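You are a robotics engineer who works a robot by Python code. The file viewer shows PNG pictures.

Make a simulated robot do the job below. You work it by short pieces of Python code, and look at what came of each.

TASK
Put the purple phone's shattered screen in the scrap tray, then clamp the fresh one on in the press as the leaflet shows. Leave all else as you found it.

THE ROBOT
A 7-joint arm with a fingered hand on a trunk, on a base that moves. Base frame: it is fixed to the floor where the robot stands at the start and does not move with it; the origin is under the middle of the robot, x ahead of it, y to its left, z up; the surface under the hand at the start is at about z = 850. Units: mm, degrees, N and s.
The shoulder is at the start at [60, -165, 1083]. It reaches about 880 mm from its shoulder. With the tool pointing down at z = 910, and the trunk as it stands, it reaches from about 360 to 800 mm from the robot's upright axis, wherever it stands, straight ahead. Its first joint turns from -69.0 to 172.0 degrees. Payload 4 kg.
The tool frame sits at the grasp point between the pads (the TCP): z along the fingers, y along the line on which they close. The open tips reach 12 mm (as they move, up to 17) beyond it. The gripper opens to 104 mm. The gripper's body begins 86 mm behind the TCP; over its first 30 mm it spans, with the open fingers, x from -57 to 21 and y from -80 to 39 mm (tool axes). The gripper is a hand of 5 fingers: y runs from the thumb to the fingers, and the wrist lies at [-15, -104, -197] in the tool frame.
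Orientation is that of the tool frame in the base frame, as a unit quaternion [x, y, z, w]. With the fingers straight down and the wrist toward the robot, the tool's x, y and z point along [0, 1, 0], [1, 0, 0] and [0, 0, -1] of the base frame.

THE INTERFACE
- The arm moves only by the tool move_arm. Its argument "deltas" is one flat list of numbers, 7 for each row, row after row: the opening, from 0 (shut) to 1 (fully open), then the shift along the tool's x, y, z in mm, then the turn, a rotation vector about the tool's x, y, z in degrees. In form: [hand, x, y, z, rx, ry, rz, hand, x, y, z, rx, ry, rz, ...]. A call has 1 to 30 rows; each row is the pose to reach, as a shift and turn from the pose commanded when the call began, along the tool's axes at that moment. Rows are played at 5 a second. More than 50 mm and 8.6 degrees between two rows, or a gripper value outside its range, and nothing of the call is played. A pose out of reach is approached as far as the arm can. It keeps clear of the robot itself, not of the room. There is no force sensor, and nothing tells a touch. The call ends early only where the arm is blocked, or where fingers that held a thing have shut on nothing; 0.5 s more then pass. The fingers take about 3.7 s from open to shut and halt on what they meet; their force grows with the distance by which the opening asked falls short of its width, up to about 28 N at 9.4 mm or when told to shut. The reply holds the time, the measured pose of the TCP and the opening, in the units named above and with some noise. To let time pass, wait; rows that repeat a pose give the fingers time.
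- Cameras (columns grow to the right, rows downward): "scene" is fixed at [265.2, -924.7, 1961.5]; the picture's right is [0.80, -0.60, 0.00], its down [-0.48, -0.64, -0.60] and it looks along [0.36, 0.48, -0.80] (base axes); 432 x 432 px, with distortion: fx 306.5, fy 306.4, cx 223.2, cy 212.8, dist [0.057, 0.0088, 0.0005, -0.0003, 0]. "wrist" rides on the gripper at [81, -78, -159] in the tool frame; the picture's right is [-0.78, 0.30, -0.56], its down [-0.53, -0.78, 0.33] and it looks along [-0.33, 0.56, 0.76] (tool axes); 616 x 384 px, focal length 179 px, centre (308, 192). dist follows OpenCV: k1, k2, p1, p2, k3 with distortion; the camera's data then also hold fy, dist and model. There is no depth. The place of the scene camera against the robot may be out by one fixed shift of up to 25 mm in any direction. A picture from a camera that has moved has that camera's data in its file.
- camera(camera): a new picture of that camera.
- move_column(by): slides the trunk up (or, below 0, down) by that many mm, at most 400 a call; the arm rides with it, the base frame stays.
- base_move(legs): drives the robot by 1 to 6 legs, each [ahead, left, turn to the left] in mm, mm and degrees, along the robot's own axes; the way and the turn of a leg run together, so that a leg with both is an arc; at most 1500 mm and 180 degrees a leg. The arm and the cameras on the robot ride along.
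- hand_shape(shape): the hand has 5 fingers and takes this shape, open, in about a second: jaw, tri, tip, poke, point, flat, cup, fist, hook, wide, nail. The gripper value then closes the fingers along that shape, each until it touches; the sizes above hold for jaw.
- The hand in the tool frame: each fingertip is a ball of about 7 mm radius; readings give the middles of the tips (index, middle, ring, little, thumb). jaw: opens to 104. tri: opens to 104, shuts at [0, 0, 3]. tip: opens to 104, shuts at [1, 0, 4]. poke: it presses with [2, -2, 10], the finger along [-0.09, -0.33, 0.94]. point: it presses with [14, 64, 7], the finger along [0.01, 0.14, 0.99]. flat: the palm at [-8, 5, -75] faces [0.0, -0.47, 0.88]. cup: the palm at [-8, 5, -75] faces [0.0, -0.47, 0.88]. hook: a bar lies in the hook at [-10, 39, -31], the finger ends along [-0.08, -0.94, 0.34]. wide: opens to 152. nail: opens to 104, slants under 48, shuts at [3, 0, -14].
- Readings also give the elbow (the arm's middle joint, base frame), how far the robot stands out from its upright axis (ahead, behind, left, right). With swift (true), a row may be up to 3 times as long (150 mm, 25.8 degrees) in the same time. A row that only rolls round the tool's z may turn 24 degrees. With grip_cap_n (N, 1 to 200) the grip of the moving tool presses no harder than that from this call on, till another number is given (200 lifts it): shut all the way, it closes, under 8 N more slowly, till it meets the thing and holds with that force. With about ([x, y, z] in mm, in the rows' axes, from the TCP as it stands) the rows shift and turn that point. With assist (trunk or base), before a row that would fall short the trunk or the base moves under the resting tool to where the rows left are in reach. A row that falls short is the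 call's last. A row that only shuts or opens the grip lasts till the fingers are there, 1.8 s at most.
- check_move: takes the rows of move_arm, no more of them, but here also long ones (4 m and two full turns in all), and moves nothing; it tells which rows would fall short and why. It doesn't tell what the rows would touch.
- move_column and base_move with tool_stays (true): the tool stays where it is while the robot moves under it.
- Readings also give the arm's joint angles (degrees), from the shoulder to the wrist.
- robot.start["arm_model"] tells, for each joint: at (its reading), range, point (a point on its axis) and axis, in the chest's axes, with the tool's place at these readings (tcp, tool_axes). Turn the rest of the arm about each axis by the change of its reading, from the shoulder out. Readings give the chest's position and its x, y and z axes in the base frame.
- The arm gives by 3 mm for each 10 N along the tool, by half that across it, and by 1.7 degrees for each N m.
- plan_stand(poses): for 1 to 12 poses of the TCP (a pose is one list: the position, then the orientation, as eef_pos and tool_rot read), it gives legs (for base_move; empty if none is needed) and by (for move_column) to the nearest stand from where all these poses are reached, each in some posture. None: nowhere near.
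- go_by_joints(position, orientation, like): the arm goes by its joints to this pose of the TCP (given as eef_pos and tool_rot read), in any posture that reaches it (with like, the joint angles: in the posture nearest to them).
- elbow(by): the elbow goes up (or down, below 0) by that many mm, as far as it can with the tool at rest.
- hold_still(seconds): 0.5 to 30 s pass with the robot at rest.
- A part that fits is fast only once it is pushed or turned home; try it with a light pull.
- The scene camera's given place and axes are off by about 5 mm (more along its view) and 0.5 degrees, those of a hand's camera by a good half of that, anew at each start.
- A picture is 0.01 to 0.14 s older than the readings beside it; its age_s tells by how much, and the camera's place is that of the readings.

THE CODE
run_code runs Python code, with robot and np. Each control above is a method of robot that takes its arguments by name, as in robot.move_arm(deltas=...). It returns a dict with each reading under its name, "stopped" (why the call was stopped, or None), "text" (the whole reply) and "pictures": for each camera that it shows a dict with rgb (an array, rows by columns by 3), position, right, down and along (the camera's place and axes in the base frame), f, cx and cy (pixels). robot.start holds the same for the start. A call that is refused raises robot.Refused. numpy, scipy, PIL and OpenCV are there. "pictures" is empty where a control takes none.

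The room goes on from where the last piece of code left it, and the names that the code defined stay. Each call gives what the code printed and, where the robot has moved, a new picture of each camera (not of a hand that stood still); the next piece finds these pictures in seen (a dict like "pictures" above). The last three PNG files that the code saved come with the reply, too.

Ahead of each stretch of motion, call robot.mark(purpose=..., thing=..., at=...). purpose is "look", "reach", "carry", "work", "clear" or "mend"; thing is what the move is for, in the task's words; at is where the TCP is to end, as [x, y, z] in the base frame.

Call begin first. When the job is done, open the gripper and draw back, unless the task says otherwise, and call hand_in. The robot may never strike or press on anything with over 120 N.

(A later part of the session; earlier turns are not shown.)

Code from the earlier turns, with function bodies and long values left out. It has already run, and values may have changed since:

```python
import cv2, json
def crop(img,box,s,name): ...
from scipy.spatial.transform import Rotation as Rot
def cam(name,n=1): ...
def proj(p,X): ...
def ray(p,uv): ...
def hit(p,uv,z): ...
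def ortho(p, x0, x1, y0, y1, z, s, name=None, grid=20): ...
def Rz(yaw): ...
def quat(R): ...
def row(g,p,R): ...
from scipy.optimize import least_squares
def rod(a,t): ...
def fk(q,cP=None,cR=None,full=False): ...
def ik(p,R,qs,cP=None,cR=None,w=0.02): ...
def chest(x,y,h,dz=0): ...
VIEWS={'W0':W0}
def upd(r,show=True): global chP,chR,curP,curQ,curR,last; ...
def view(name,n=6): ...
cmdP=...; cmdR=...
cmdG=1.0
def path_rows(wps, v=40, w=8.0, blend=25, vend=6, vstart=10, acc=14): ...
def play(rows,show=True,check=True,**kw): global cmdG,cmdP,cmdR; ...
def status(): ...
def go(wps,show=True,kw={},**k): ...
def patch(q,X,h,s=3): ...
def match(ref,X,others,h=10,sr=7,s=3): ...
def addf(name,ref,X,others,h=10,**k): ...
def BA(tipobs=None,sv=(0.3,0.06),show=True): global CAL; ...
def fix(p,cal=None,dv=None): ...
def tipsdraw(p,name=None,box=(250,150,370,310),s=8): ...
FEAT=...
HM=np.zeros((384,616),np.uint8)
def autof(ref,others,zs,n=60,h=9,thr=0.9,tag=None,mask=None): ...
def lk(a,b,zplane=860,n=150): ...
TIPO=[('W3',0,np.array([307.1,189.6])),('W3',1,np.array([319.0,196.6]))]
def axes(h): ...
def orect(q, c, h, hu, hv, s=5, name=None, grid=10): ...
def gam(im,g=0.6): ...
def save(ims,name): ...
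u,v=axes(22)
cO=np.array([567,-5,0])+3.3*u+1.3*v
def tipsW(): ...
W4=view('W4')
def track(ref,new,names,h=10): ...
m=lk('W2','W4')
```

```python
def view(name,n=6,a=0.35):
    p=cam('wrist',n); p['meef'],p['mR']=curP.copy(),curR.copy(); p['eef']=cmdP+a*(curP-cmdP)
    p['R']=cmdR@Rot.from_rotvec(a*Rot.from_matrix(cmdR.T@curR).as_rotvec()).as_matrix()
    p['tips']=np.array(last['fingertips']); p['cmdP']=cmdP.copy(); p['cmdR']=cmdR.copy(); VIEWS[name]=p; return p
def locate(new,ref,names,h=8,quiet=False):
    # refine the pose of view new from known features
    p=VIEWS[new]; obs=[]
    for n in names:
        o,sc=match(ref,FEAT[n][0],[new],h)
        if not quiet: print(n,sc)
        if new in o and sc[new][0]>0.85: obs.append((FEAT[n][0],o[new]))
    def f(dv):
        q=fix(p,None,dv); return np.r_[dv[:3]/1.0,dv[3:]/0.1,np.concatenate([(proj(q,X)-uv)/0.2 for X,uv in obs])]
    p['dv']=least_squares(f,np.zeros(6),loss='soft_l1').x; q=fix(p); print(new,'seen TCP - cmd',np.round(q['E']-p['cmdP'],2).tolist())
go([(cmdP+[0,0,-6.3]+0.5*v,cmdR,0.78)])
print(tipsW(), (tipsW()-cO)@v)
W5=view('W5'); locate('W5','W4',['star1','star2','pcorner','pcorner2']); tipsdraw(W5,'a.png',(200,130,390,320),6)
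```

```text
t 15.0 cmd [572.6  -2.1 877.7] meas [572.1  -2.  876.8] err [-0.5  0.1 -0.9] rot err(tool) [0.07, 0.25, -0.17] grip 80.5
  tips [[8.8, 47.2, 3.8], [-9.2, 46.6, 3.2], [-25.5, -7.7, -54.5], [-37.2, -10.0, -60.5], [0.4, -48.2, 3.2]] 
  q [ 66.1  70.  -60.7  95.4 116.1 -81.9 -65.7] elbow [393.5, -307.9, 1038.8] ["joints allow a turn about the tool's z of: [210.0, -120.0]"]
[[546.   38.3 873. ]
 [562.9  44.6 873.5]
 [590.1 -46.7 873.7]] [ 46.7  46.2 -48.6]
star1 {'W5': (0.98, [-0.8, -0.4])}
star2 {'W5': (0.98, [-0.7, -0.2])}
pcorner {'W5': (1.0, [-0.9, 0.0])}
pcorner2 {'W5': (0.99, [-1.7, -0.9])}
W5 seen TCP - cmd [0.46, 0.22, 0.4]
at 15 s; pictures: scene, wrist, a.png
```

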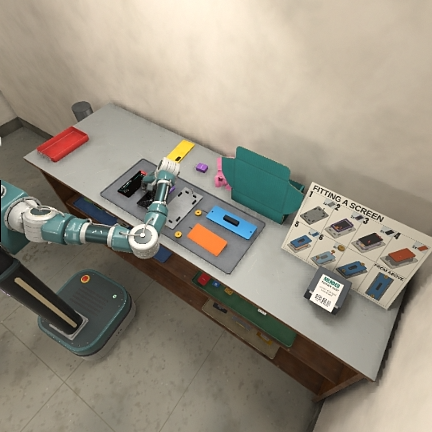

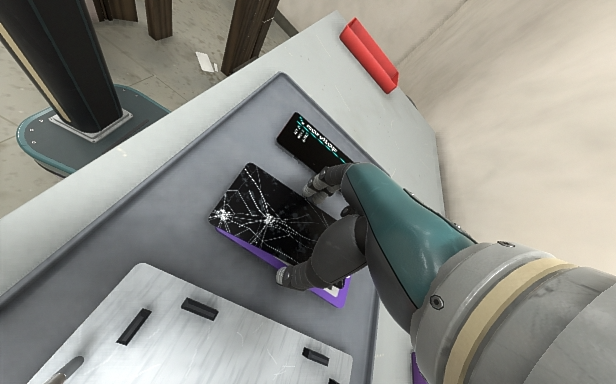

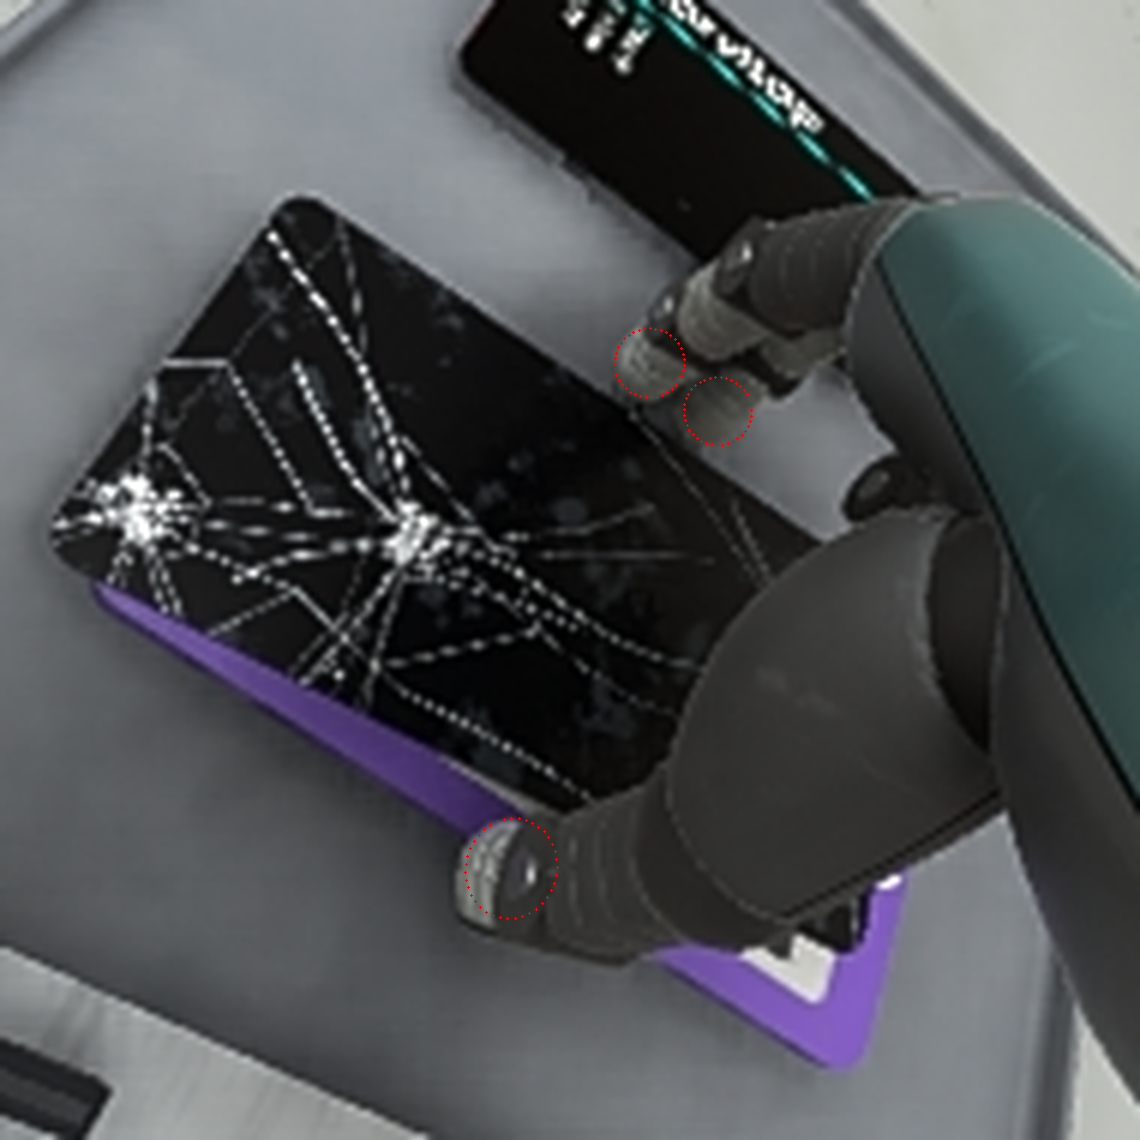

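```python
p=cmdP+[0,0,-0.8]
play([(p,cmdR,0.62)]*3,grip_cap_n=7)
print(tipsW(), (tipsW()-cO)@v)
W6=view('W6'); locate('W6','W5',['pcorner','pcorner2','txt']); print(match('W5',FEAT['star1'][0],['W6'])[1],match('W5',FEAT['star2'][0],['W6'],8)[1]); tipsdraw(W6,'a.png',(200,130,390,320),6)
```

```text
t 16.5 cmd [572.6  -2.1 876.9] meas [571.9  -2.2 876.9] err [-0.7 -0.1 -0. ] rot err(tool) [-0.04, 0.22, -0.17] grip 65.4
  tips [[8.7, 39.7, 4.2], [-9.5, 39.6, 3.9], [-24.8, -6.3, -62.1], [-37.0, -6.9, -68.3], [0.3, -41.4, 3.1]] 
  q [ 66.   70.1 -60.6  95.4 116.2 -81.8 -65.8] elbow [391.1, -307.3, 1039.9] ["joints allow a turn about the tool's z of: [210.0, -120.0]"]
[[548.7  31.2 872.8]
 [565.6  38.  873. ]
 [587.4 -40.6 873.8]] [ 39.1  39.1 -41.9]
pcorner {'W6': (1.0, [-0.6, 0.1])}
pcorner2 {'W6': (0.99, [-2.3, -0.8])}
txt {'W6': (0.96, [0.1, -1.3])}
W6 seen TCP - cmd [0.31, 0.08, 1.4]
{'W6': (0.96, [1.3, -2.8])} {'W6': (0.97, [1.4, -3.2])}
at 17 s; pictures: scene, wrist, a.png
```

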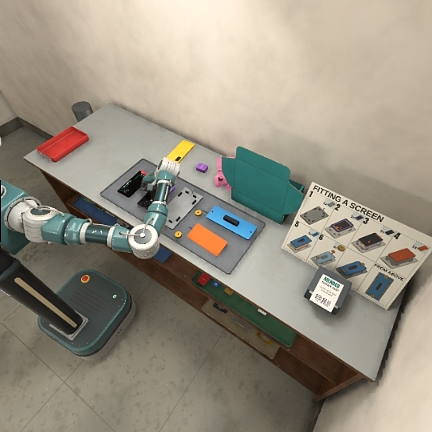

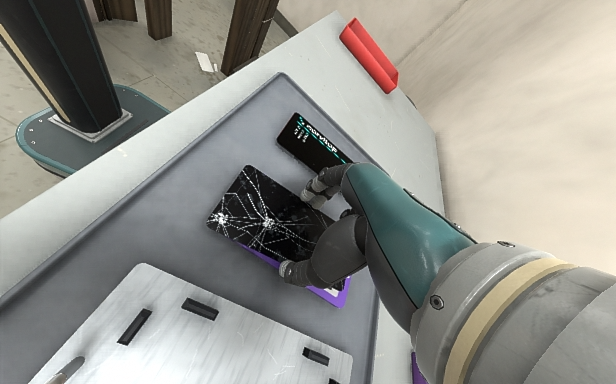

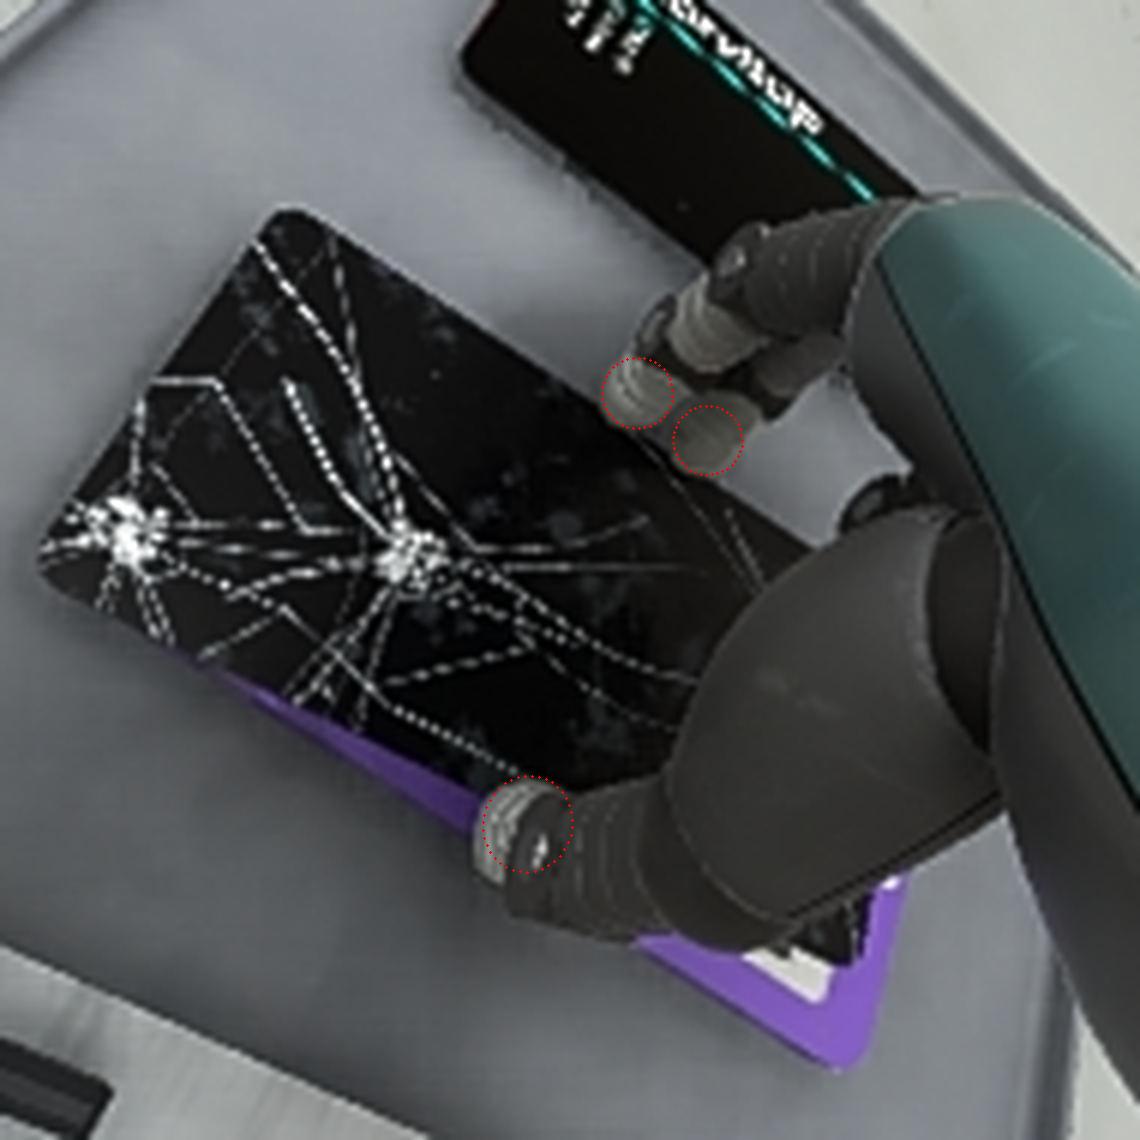

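```python
robot.mark(purpose='mend',thing="purple phone's shattered screen",at=(cmdP-7.6*v+[0,0,-2.2]).tolist())
p0=cmdP.copy(); R=cmdR.copy()
play([(p0,R,0.80),(p0-3*v,R,0.80),(p0-6*v+[0,0,-1],R,0.80),(p0-7.5*v+[0,0,-2.2],R,0.80),(p0-7.5*v+[0,0,-2.2],R,0.80),(p0-7.5*v+[0,0,-2.2],R,0.60),(p0-7.5*v+[0,0,-2.2],R,0.60)],grip_cap_n=7)
print(tipsW(), (tipsW()-cO)@v)
W7=view('W7'); locate('W7','W5',['pcorner','pcorner2','txt']); print(match('W5',FEAT['star1'][0],['W7'],sr=14)[1],match('W5',FEAT['star2'][0],['W7'],8,sr=14)[1]); tipsdraw(W7,'a.png',(190,130,380,320),6)
```

```text
t 19.9 cmd [575.4  -9.  874.7] meas [576.3  -9.6 874.1] err [ 0.9 -0.6 -0.6] rot err(tool) [0.07, 0.25, -0.17] grip 71.4
  tips [[8.6, 41.9, 4.0], [-9.3, 41.7, 4.4], [-23.9, -5.9, -62.6], [-35.4, -6.8, -67.8], [-0.4, -42.0, 3.0]] 
  q [ 65.6  70.4 -60.6  94.4 116.3 -82.1 -67.2] elbow [389.8, -310.3, 1038.3] ["joints allow a turn about the tool's z of: [210.0, -120.0]"]
[[552.4  25.9 870.1]
 [569.   32.5 869.6]
 [592.6 -48.3 871.1]] [ 32.8  32.7 -51. ]
pcorner {'W7': (1.0, [-1.0, 0.3])}
pcorner2 {'W7': (0.99, [-1.5, -0.6])}
txt {'W7': (0.77, [-0.0, -2.5])}
W7 seen TCP - cmd [1.06, -0.24, 0.35]
{'W7': (0.98, [4.0, -9.4])} {'W7': (0.99, [4.0, -9.6])}
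at 20 s; pictures: scene, wrist, a.png
```

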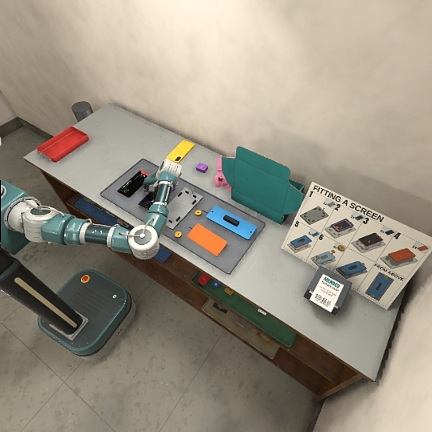

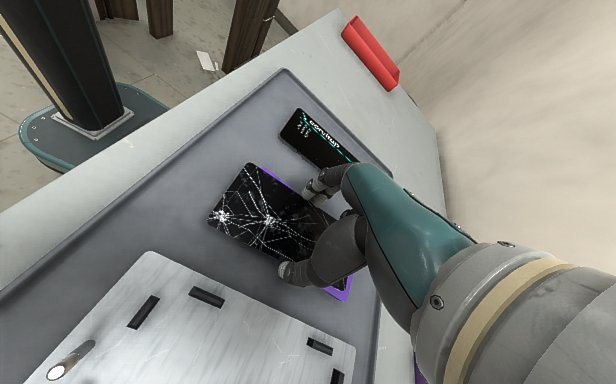

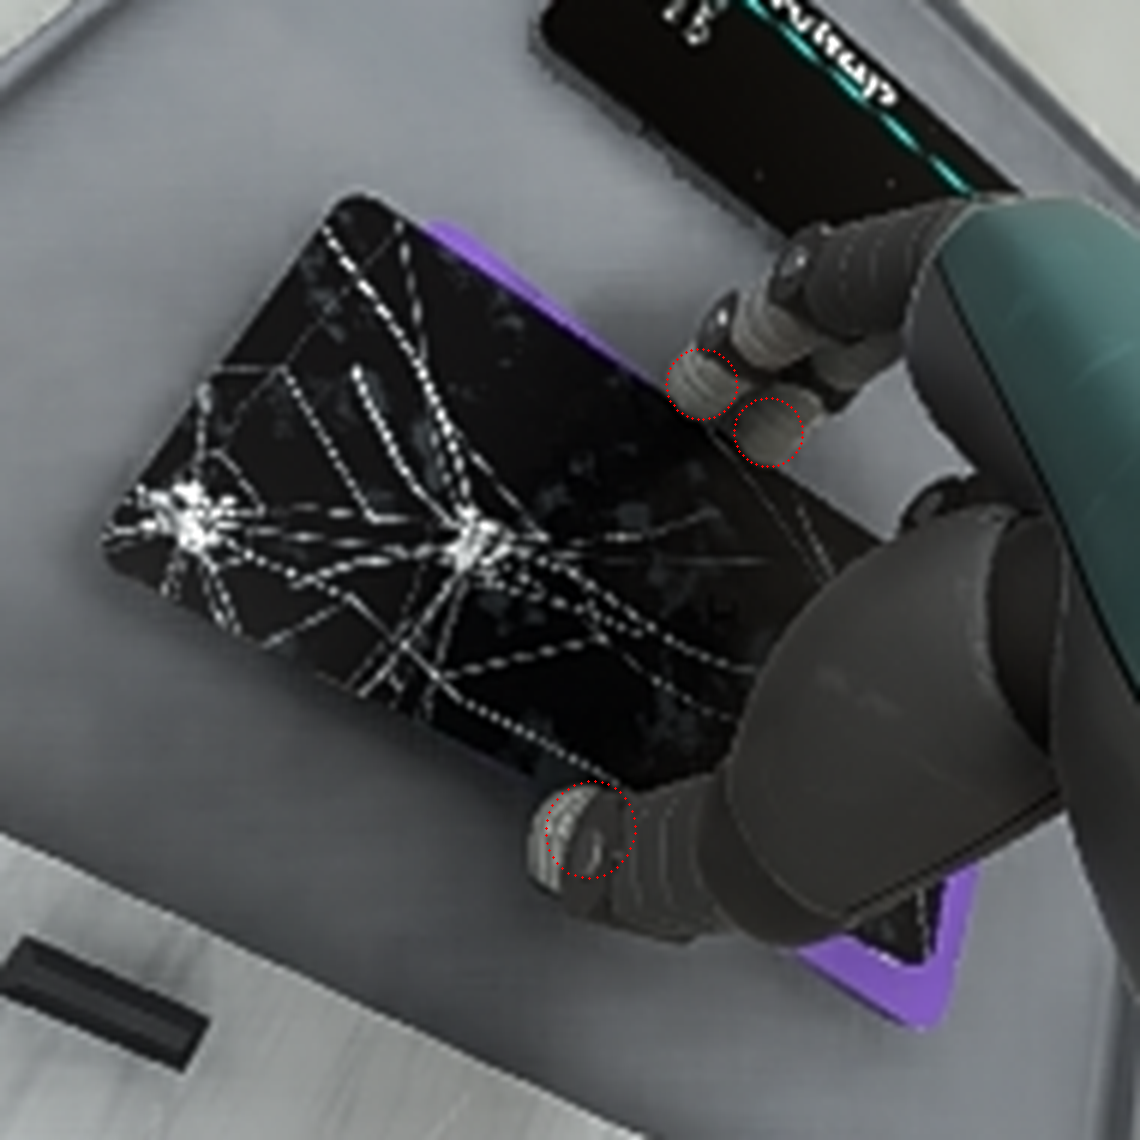

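```python
robot.mark(purpose='carry',thing="purple phone's shattered screen",at=[355,565,880])
go([(cmdP+[0,0,14],cmdR,cmdG)],v=6,vstart=3,vend=4)
W8=view('W8'); tipsdraw(W8,'a.png',(190,130,380,320),6)
S1=cam('scene',10)
crop(S1['rgb'],(25,115,105,175),14,'b.png'); crop(W8['rgb'],(325,0,425,100),10,'c.png')
```

```text
STOPPED time: 21.2
eef_pos: [574.9, -9.1, 888.8]
tool_rot: [-0.194, 0.981, -0.001, -0.002]
grip_width: 61.0
shape: tri
fingertips: [[7.6, 37.7, 3.6], [-9.4, 38.4, 3.9], [-25.3, -7.5, -58.9], [-35.7, -8.4, -66.4], [-0.8, -37.9, 3.1]]
joint angles: [66.7, 70.5, -59.7, 94.7, 116.7, -83.6, -65.9]
elbow: [389.7, -311.6, 1039.9]
joints allow a turn about the tool's z of: [210.0, -120.0]
trunk travel left (down, up): [-578.0, 332.0]
robot x, y, heading: [26.9, 54.8, 24.0]
stands out: [538.0, 240.0, 240.0, 553.0]
chest position: [31.9, 50.0, 1082.1]
chest axes: [[0.9129, 0.4082, -0.0021], [-0.4082, 0.9129, 0.0036], [0.0034, -0.0025, 1.0]]
stopped in row 4: the held thing left the tool; the commanded pose is now the measured one
at 21 s; pictures: scene, wrist, a.png, b.png, c.png
```

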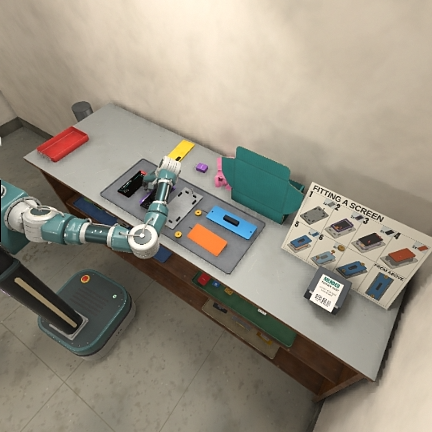

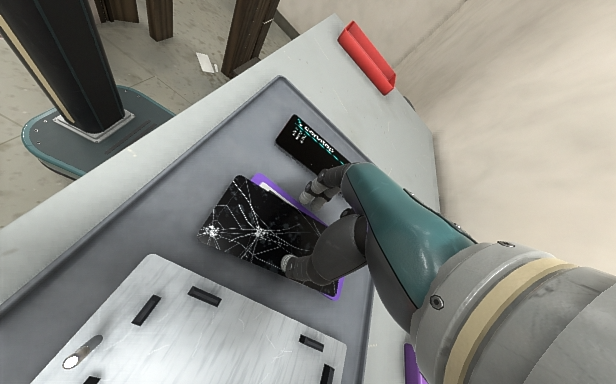

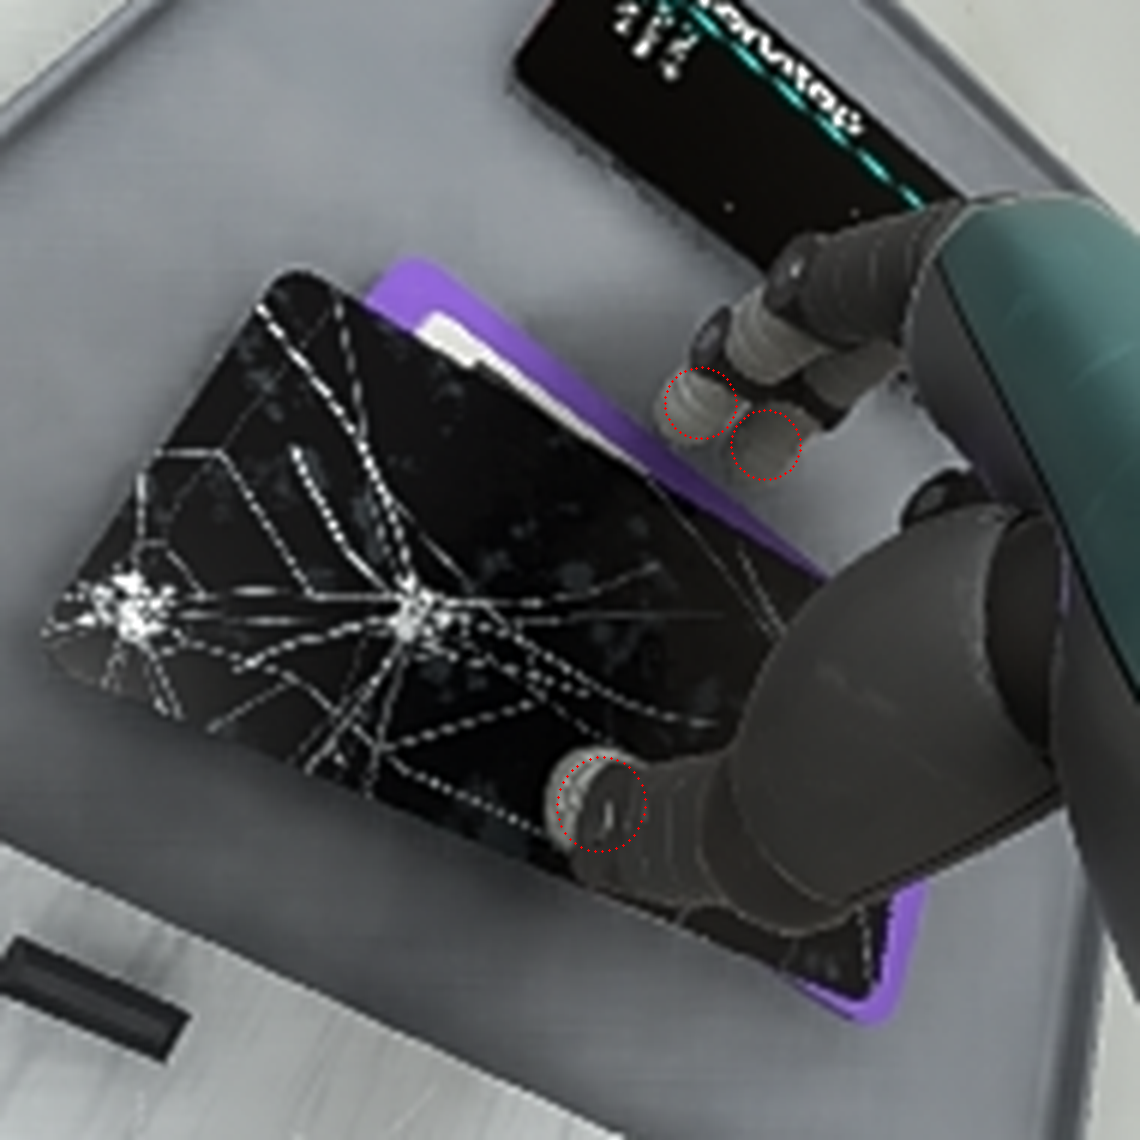

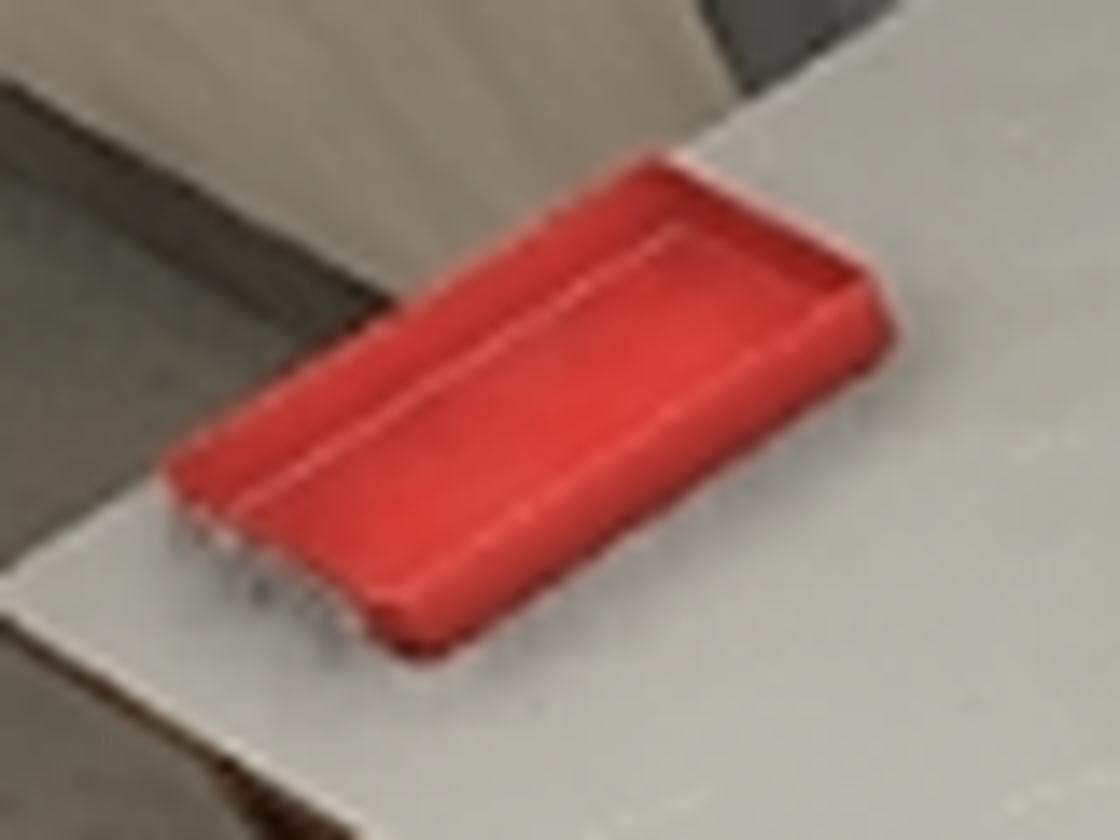

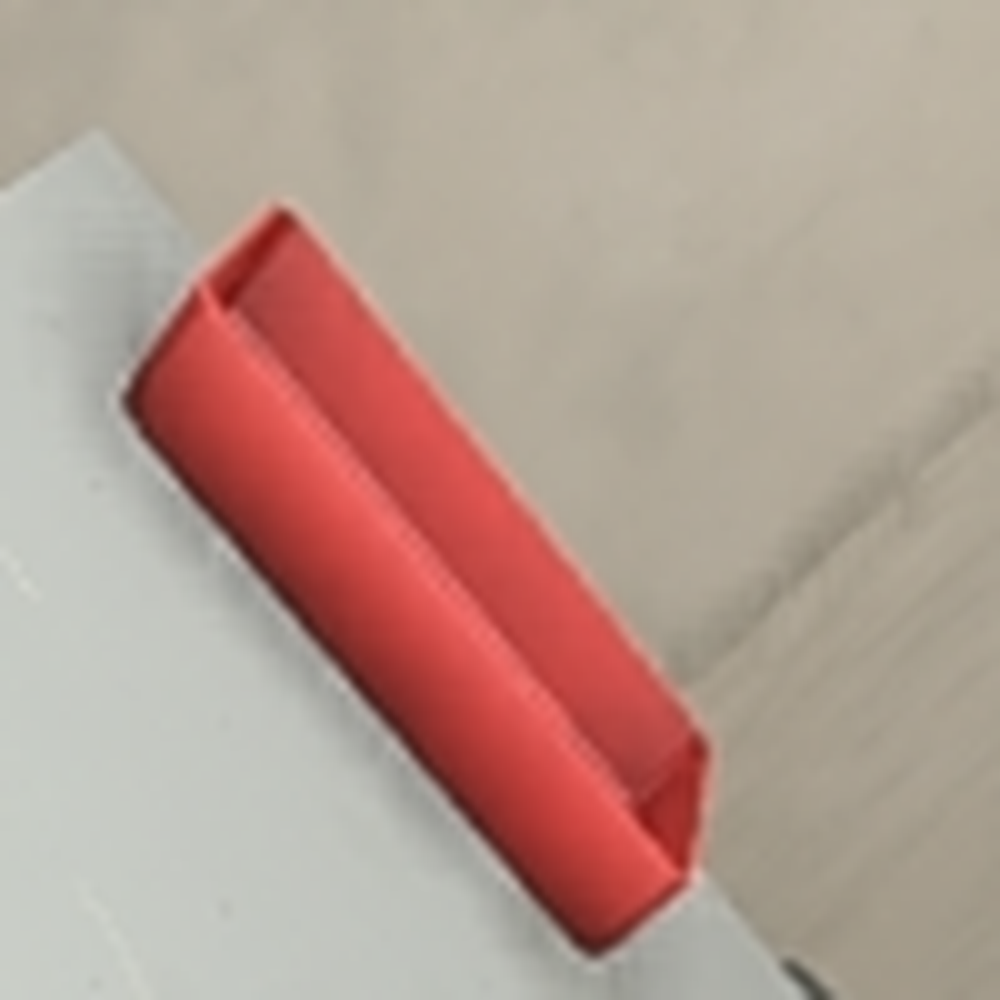

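```python
print(cmdP,curP,Rot.from_matrix(cmdR.T@curR).as_rotvec(degrees=True).round(2).tolist())
locate('W8','W4',['pcorner','pcorner2','txt'])
cmdP,cmdR=curP.copy(),curR.copy()
gam(orect(fix(W8),(580,-10,867),17.5,125,80,5,'a.png'))
```

```text
[575.4  -9.  888.7] [574.9  -9.1 888.8] [0.07, 0.25, -0.17]
pcorner {'W8': (1.0, [-0.7, -0.1])}
pcorner2 {'W8': (0.99, [-0.7, -0.8])}
txt {'W8': (0.93, [-0.0, -0.0])}
W8 seen TCP - cmd [0.21, 0.28, 0.14]
at 21 s; pictures: a.png
```

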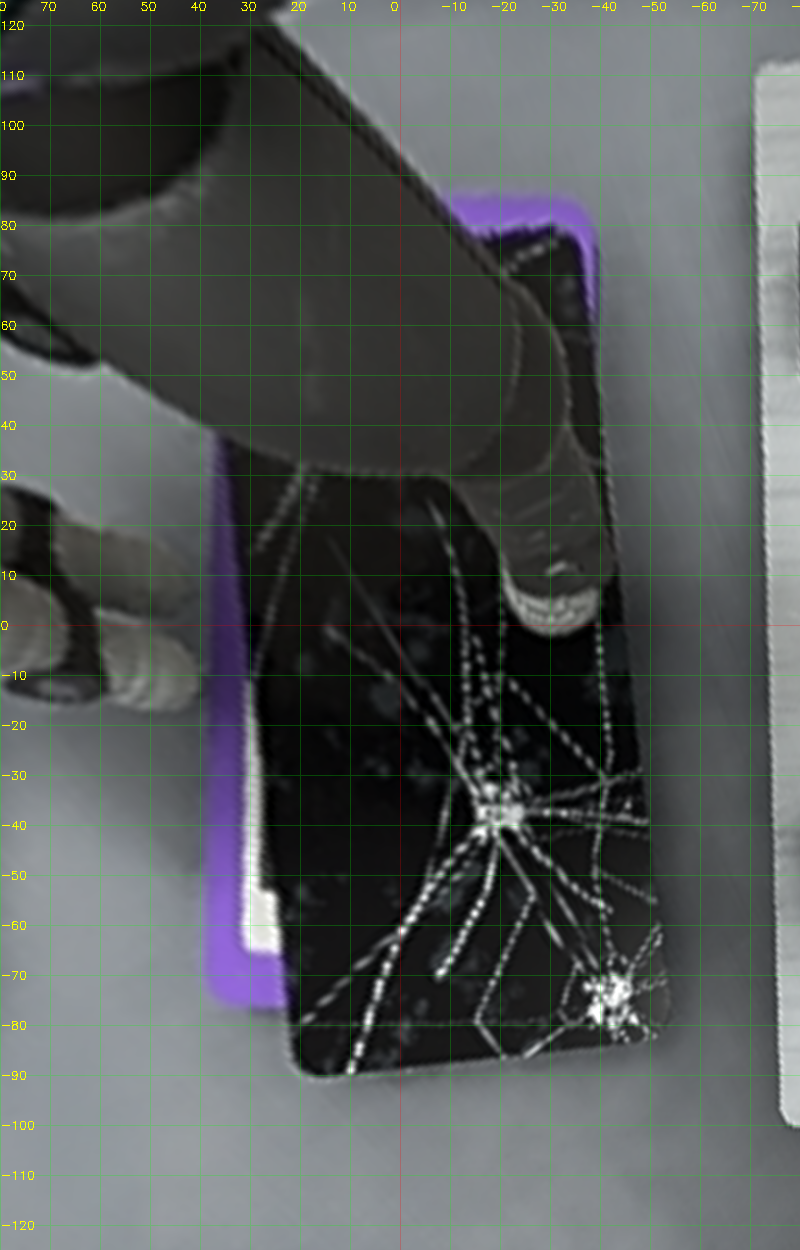

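```python
up,vp=axes(17.5); cF=np.array([580.,-10,0])
us,vs=axes(23.7); cS=cF-7*up-9.5*vp
a=cS+18*us; cS2=cF-60*up+7*vp; b=cS2+18*up
robot.mark(purpose='mend',thing="purple phone's shattered screen",at=(b+[0,0,879]).tolist())
cmdG=0.6
rows=path_rows([(a+[0,0,886],Rz(113.7),0.4)],v=5,vstart=4,vend=3)
rows+=[(a+[0,0,z],Rz(113.7),0.4) for z in (883,880.5,879.2)]
n=7
for t in (1-np.cos(np.pi*np.arange(1,n+1)/n))/2: rows.append((a+(b-a)*t+[0,0,879.2],Rz(113.7-6.2*t),0.4))
play(rows)
W9=view('W9'); locate('W9','W4',['pcorner','txt']); orect(fix(W9),(580,-10,868),17.5,160,80,4,'a.png');
```

```text
t 24.7 cmd [537.8 -16.  879.2] meas [538.4 -16.1 881.5] err [ 0.6 -0.1  2.3] rot err(tool) [0.3, -0.42, -0.33] grip 41.3
  tips [[8.4, 27.6, 3.7], [-9.4, 28.3, 3.9], [-26.0, -6.5, -55.5], [-36.3, -7.6, -62.4], [-0.7, -28.5, 3.3]] 
  q [ 62.5  77.6 -58.6 105.5 116.5 -76.  -60. ] elbow [360.7, -339.7, 1052.5] ["joints allow a turn about the tool's z of: [200.0, -140.0]"]
pcorner {'W9': (1.0, [-1.3, -0.5])}
txt {'W9': (0.69, [-2.6, 3.5])}
W9 seen TCP - cmd [1.45, 0.48, 0.9]
at 25 s; pictures: scene, wrist, a.png
```

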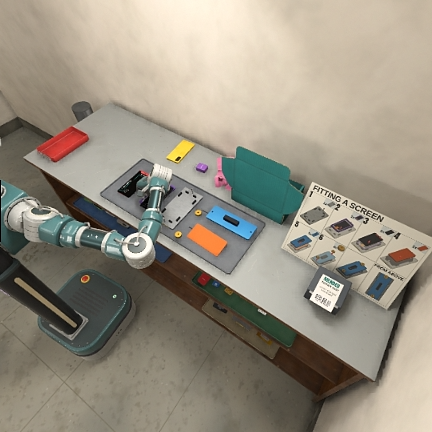

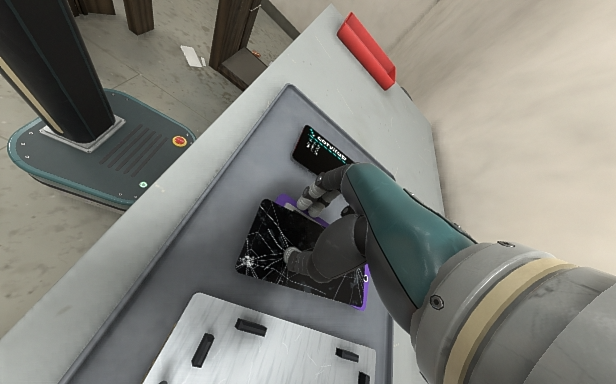

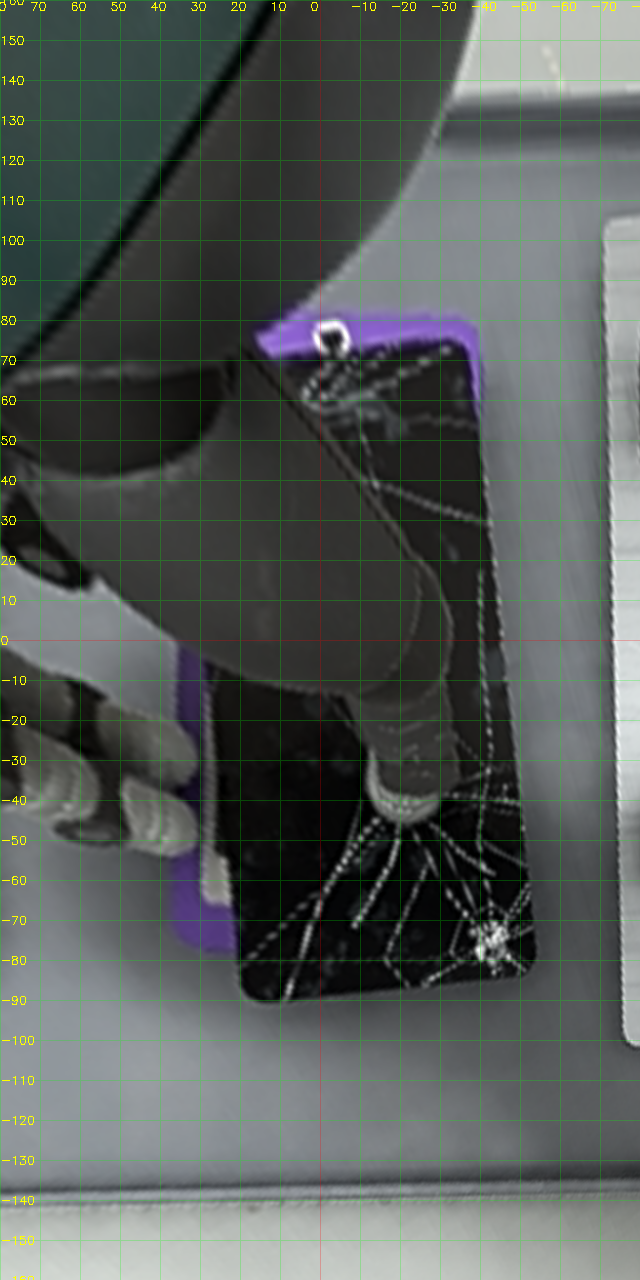

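```python
def gray(p):
    if 'g' not in p: p['g']=cv2.GaussianBlur(p['flt'].mean(2).astype(np.float32),(0,0),0.9)
    return p['g']
def trackpt(a,b,uv,X,sr=6,thr=0.95):
    qa,qb=fix(VIEWS[a]),fix(VIEWS[b]); uv=np.asarray(uv,float); z=X[2]
    if min(uv)<9 or uv[1]>374 or uv[0]>606 or (X-qb['position'])@qb['along']<20: return None
    sq=uv+np.array([[-8,-8],[8,-8],[8,8],[-8,8]])
    if max(ray(qa,u)[2] for u in sq)>-0.05: return None
    sb=np.array([proj(qb,hit(qa,u,z)) for u in sq],np.float32); H=cv2.getPerspectiveTransform(sq.astype(np.float32),sb)
    g=np.arange(-8-sr,9+sr); U,V=np.meshgrid(uv[0]+g,uv[1]+g); w=cv2.perspectiveTransform(np.stack([U,V],-1).astype(np.float32),H); wi=w[sr:-sr,sr:-sr]
    if wi[...,0].min()<0 or wi[...,0].max()>615 or wi[...,1].min()<0 or wi[...,1].max()>383: return None
    if HM[wi[...,1].astype(int),wi[...,0].astype(int)].any(): return None
    I=cv2.remap(gray(VIEWS[b]),w[...,0],w[...,1],cv2.INTER_CUBIC,borderMode=cv2.BORDER_REPLICATE); T=cv2.getRectSubPix(gray(VIEWS[a]),(17,17),tuple(map(float,uv)))
    M=cv2.matchTemplate(I,T,cv2.TM_CCOEFF_NORMED); i,j=np.unravel_index(M.argmax(),M.shape)
    if M.max()<0.85: return None
    try: cc,Wm=cv2.findTransformECC(T,I,np.float32([[1,0,j],[0,1,i]]),cv2.MOTION_TRANSLATION,(3,40,1e-5),None,1)
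    except cv2.error: return None
    if cc<thr: return None
    return cv2.perspectiveTransform(np.float32([[uv+Wm[:,2]-sr]]),H)[0,0].astype(float)
def locate2(new,refs,skip=(),sv=(2,0.4)):
    p=VIEWS[new]; obs=[]
    for n,(X,o) in FEAT.items():
        if n in skip or n in MOVED: continue
        for a in refs:
            if a in o:
                u2=trackpt(a,new,o[a],X)
                if u2 is not None: obs.append((X,u2)); break
    def f(dv):
        q=fix(p,None,dv); return np.r_[dv[:3]/sv[0],dv[3:]/sv[1],np.concatenate([(proj(q,X)-uv)/0.25 for X,uv in obs])]
    s=least_squares(f,np.zeros(6),loss='soft_l1'); p['dv']=s.x; q=fix(p); C=np.sqrt(np.diag(np.linalg.inv(s.jac.T@s.jac)))
    print(new,len(obs),'pts; seen TCP - cmd',np.round(q['E']-p['cmdP'],2).tolist(),'rot',Rot.from_matrix(p['cmdR'].T@q['RR']).as_rotvec(degrees=True).round(2).tolist(),'sd',C.round(2).tolist(),'med res',np.median(abs(s.fun[6:])).round(2))
MOVED={n for n in FEAT if FEAT[n][0][2]>800 and abs((FEAT[n][0]-cF)@up)<100 and abs((FEAT[n][0]-cF)@vp)<60}
locate2('W8',['W4','W3','W2']); locate2('W9',['W4','W3','W2']); locate2('W9',['W4','W3','W2'])
for k in ('W5','W6','W7'): locate2(k,['W4','W3','W2'])
print(last['text'])
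save([orect(fix(W8),(580,-10,868),17.5,130,80,4),orect(fix(W9),(580,-10,868),17.5,130,80,4)],'a.png'); tipsdraw(W9,'b.png',(210,150,380,320),6);
```

```text
W8 37 pts; seen TCP - cmd [0.12, 0.29, 0.05] rot [0.01, -0.03, -0.23] sd [0.08, 0.06, 0.15, 0.02, 0.02, 0.02] med res 0.37
W9 35 pts; seen TCP - cmd [1.26, 0.68, 2.95] rot [0.38, -0.49, -0.28] sd [0.16, 0.11, 0.18, 0.03, 0.02, 0.02] med res 0.82
W9 35 pts; seen TCP - cmd [1.26, 0.66, 2.89] rot [0.38, -0.49, -0.28] sd [0.16, 0.11, 0.18, 0.03, 0.02, 0.02] med res 0.81
W5 36 pts; seen TCP - cmd [0.41, 0.17, 0.5] rot [-0.02, 0.02, -0.23] sd [0.07, 0.05, 0.13, 0.02, 0.01, 0.02] med res 0.25
W6 36 pts; seen TCP - cmd [0.23, -0.01, 1.38] rot [-0.06, -0.02, -0.19] sd [0.07, 0.05, 0.13, 0.02, 0.02, 0.02] med res 0.3
W7 36 pts; seen TCP - cmd [0.94, -0.14, 0.24] rot [0.04, -0.01, -0.23] sd [0.08, 0.05, 0.14, 0.02, 0.02, 0.02] med res 0.37
time: 24.7
eef_pos: [538.4, -16.1, 881.5]
tool_rot: [-0.155, 0.988, -0.002, 0.004]
grip_width: 41.3
shape: tri
fingertips: [[8.4, 27.6, 3.7], [-9.4, 28.3, 3.9], [-26.0, -6.5, -55.5], [-36.3, -7.6, -62.4], [-0.7, -28.5, 3.3]]
joint angles: [62.5, 77.6, -58.6, 105.5, 116.5, -76.0, -60.0]
elbow: [360.7, -339.7, 1052.5]
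joints allow a turn about the tool's z of: [200.0, -140.0]
trunk travel left (down, up): [-578.0, 332.0]
robot x, y, heading: [26.9, 54.8, 24.0]
stands out: [502.0, 240.0, 240.0, 566.0]
chest position: [30.3, 49.7, 1084.3]
chest axes: [[0.9129, 0.4082, -0.0012], [-0.4082, 0.9129, 0.0033], [0.0024, -0.0025, 1.0]]
at 25 s; pictures: a.png, b.png
```

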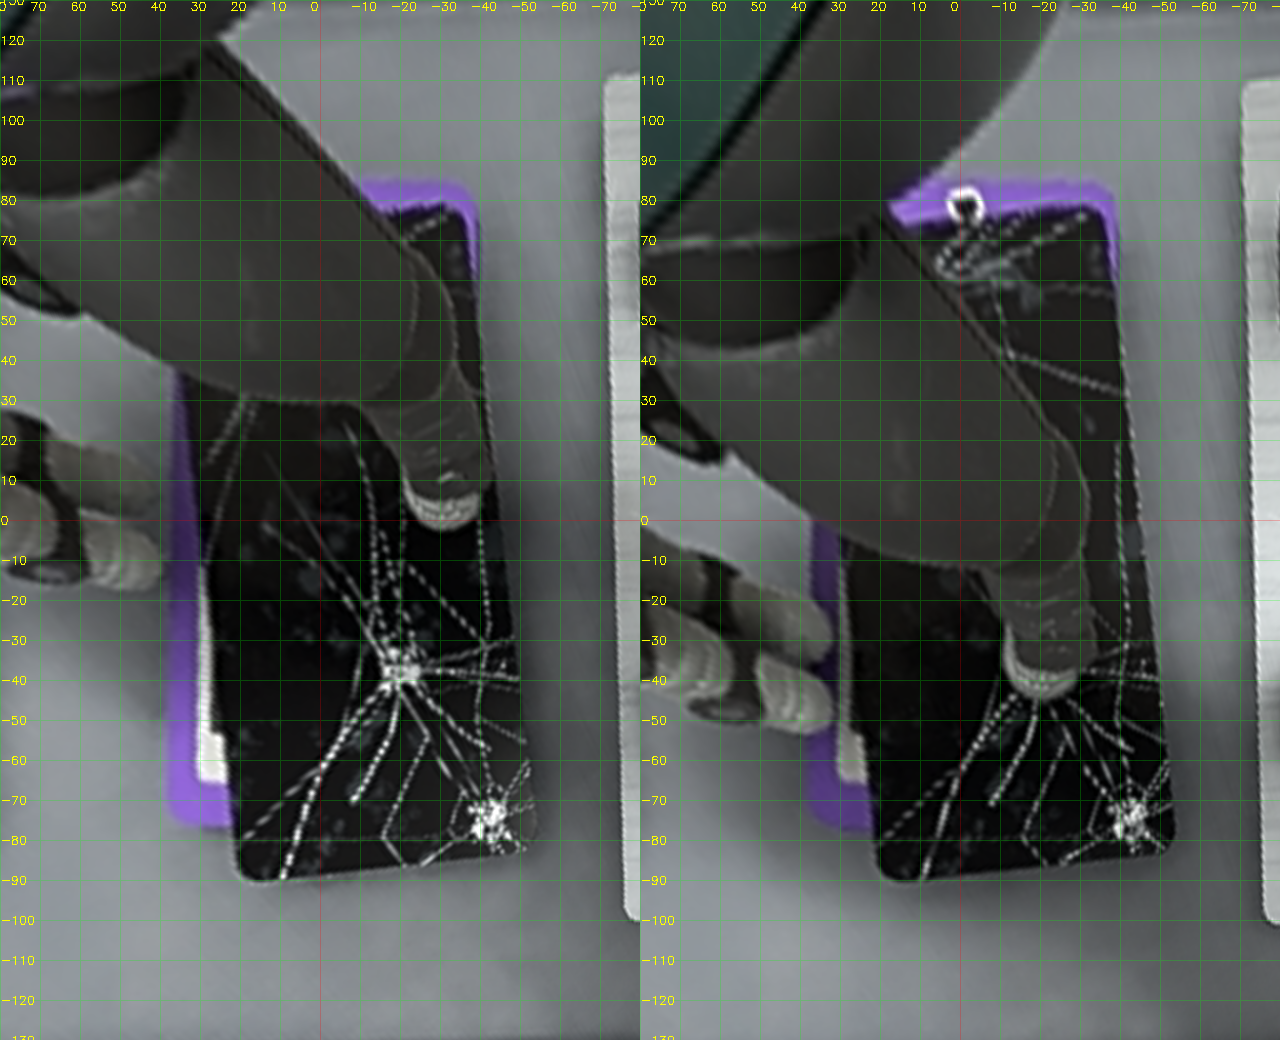

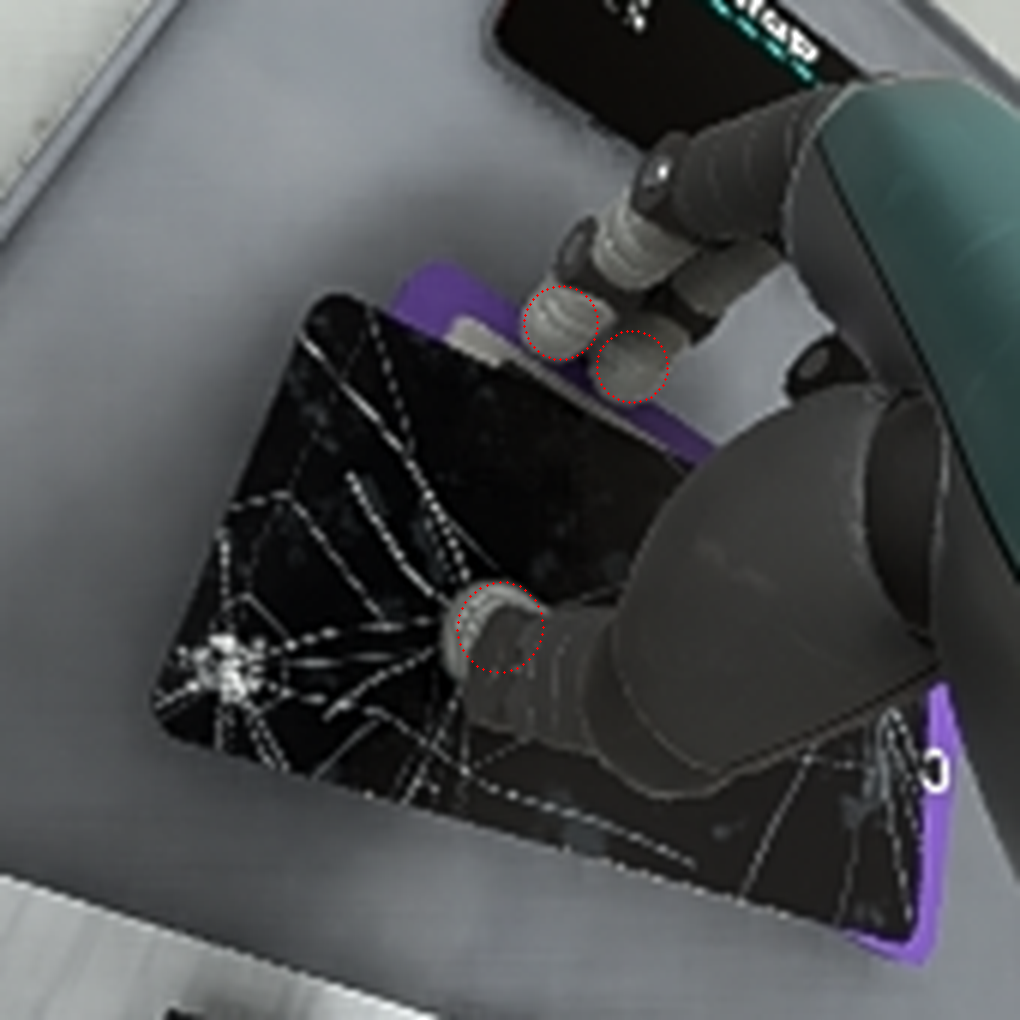

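```python
def Rt(yaw,ax=0,ay=0): return Rz(yaw)@Rot.from_rotvec([ax,ay,0],degrees=True).as_matrix()
a=cS-35*us; R=Rt(113.7,-2.5)
robot.mark(purpose='mend',thing="purple phone's shattered screen",at=(a+[0,0,876]).tolist())
rows=path_rows([(cmdP+[0,0,9],cmdR,0.48),(a+[0,0,889],R,0.74)],v=4,vstart=4,vend=3,blend=4)
rows+=[(a+[0,0,889],R,0.80)]+[(a+[0,0,z],R,0.80) for z in (885,880,877,876)]
play(rows)
W10=view('W10'); locate2('W10',['W4','W3','W2'])
def tipsV(p): q=fix(p); return q['E']+p['tips'][[0,1,4]]@q['RR'].T
print(tipsV(W10),(tipsV(W10)-cS)@vs,last['chest position']); tipsdraw(W10,'a.png',(210,150,380,320),6);
```

```text
t 28.0 cmd [544.1 -35.2 876. ] meas [544.7 -35.8 876.4] err [ 0.6 -0.6  0.4] rot err(tool) [-0.15, -0.2, -0.09] grip 81.0
  tips [[8.6, 48.8, 3.6], [-9.3, 49.1, 4.5], [-26.0, -6.5, -55.5], [-36.3, -7.6, -62.4], [0.2, -48.4, 2.9]] 
  q [ 60.5  77.8 -57.7 100.3 121.7 -80.2 -71.1] elbow [359.3, -340.9, 1048.9] ["joints allow a turn about the tool's z of: [210.0, -120.0]"]
W10 33 pts; seen TCP - cmd [0.71, 0.76, 1.64] rot [-0.1, -0.29, -0.15] sd [0.13, 0.11, 0.19, 0.03, 0.02, 0.03] med res 1.01
[[517.2   6.8 876.2]
 [533.5  14.3 875.4]
 [564.2 -78.7 872.6]] [ 49.3  49.7 -47.8] [30.8, 49.5, 1084.3]
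at 28 s; pictures: scene, wrist, a.png
```

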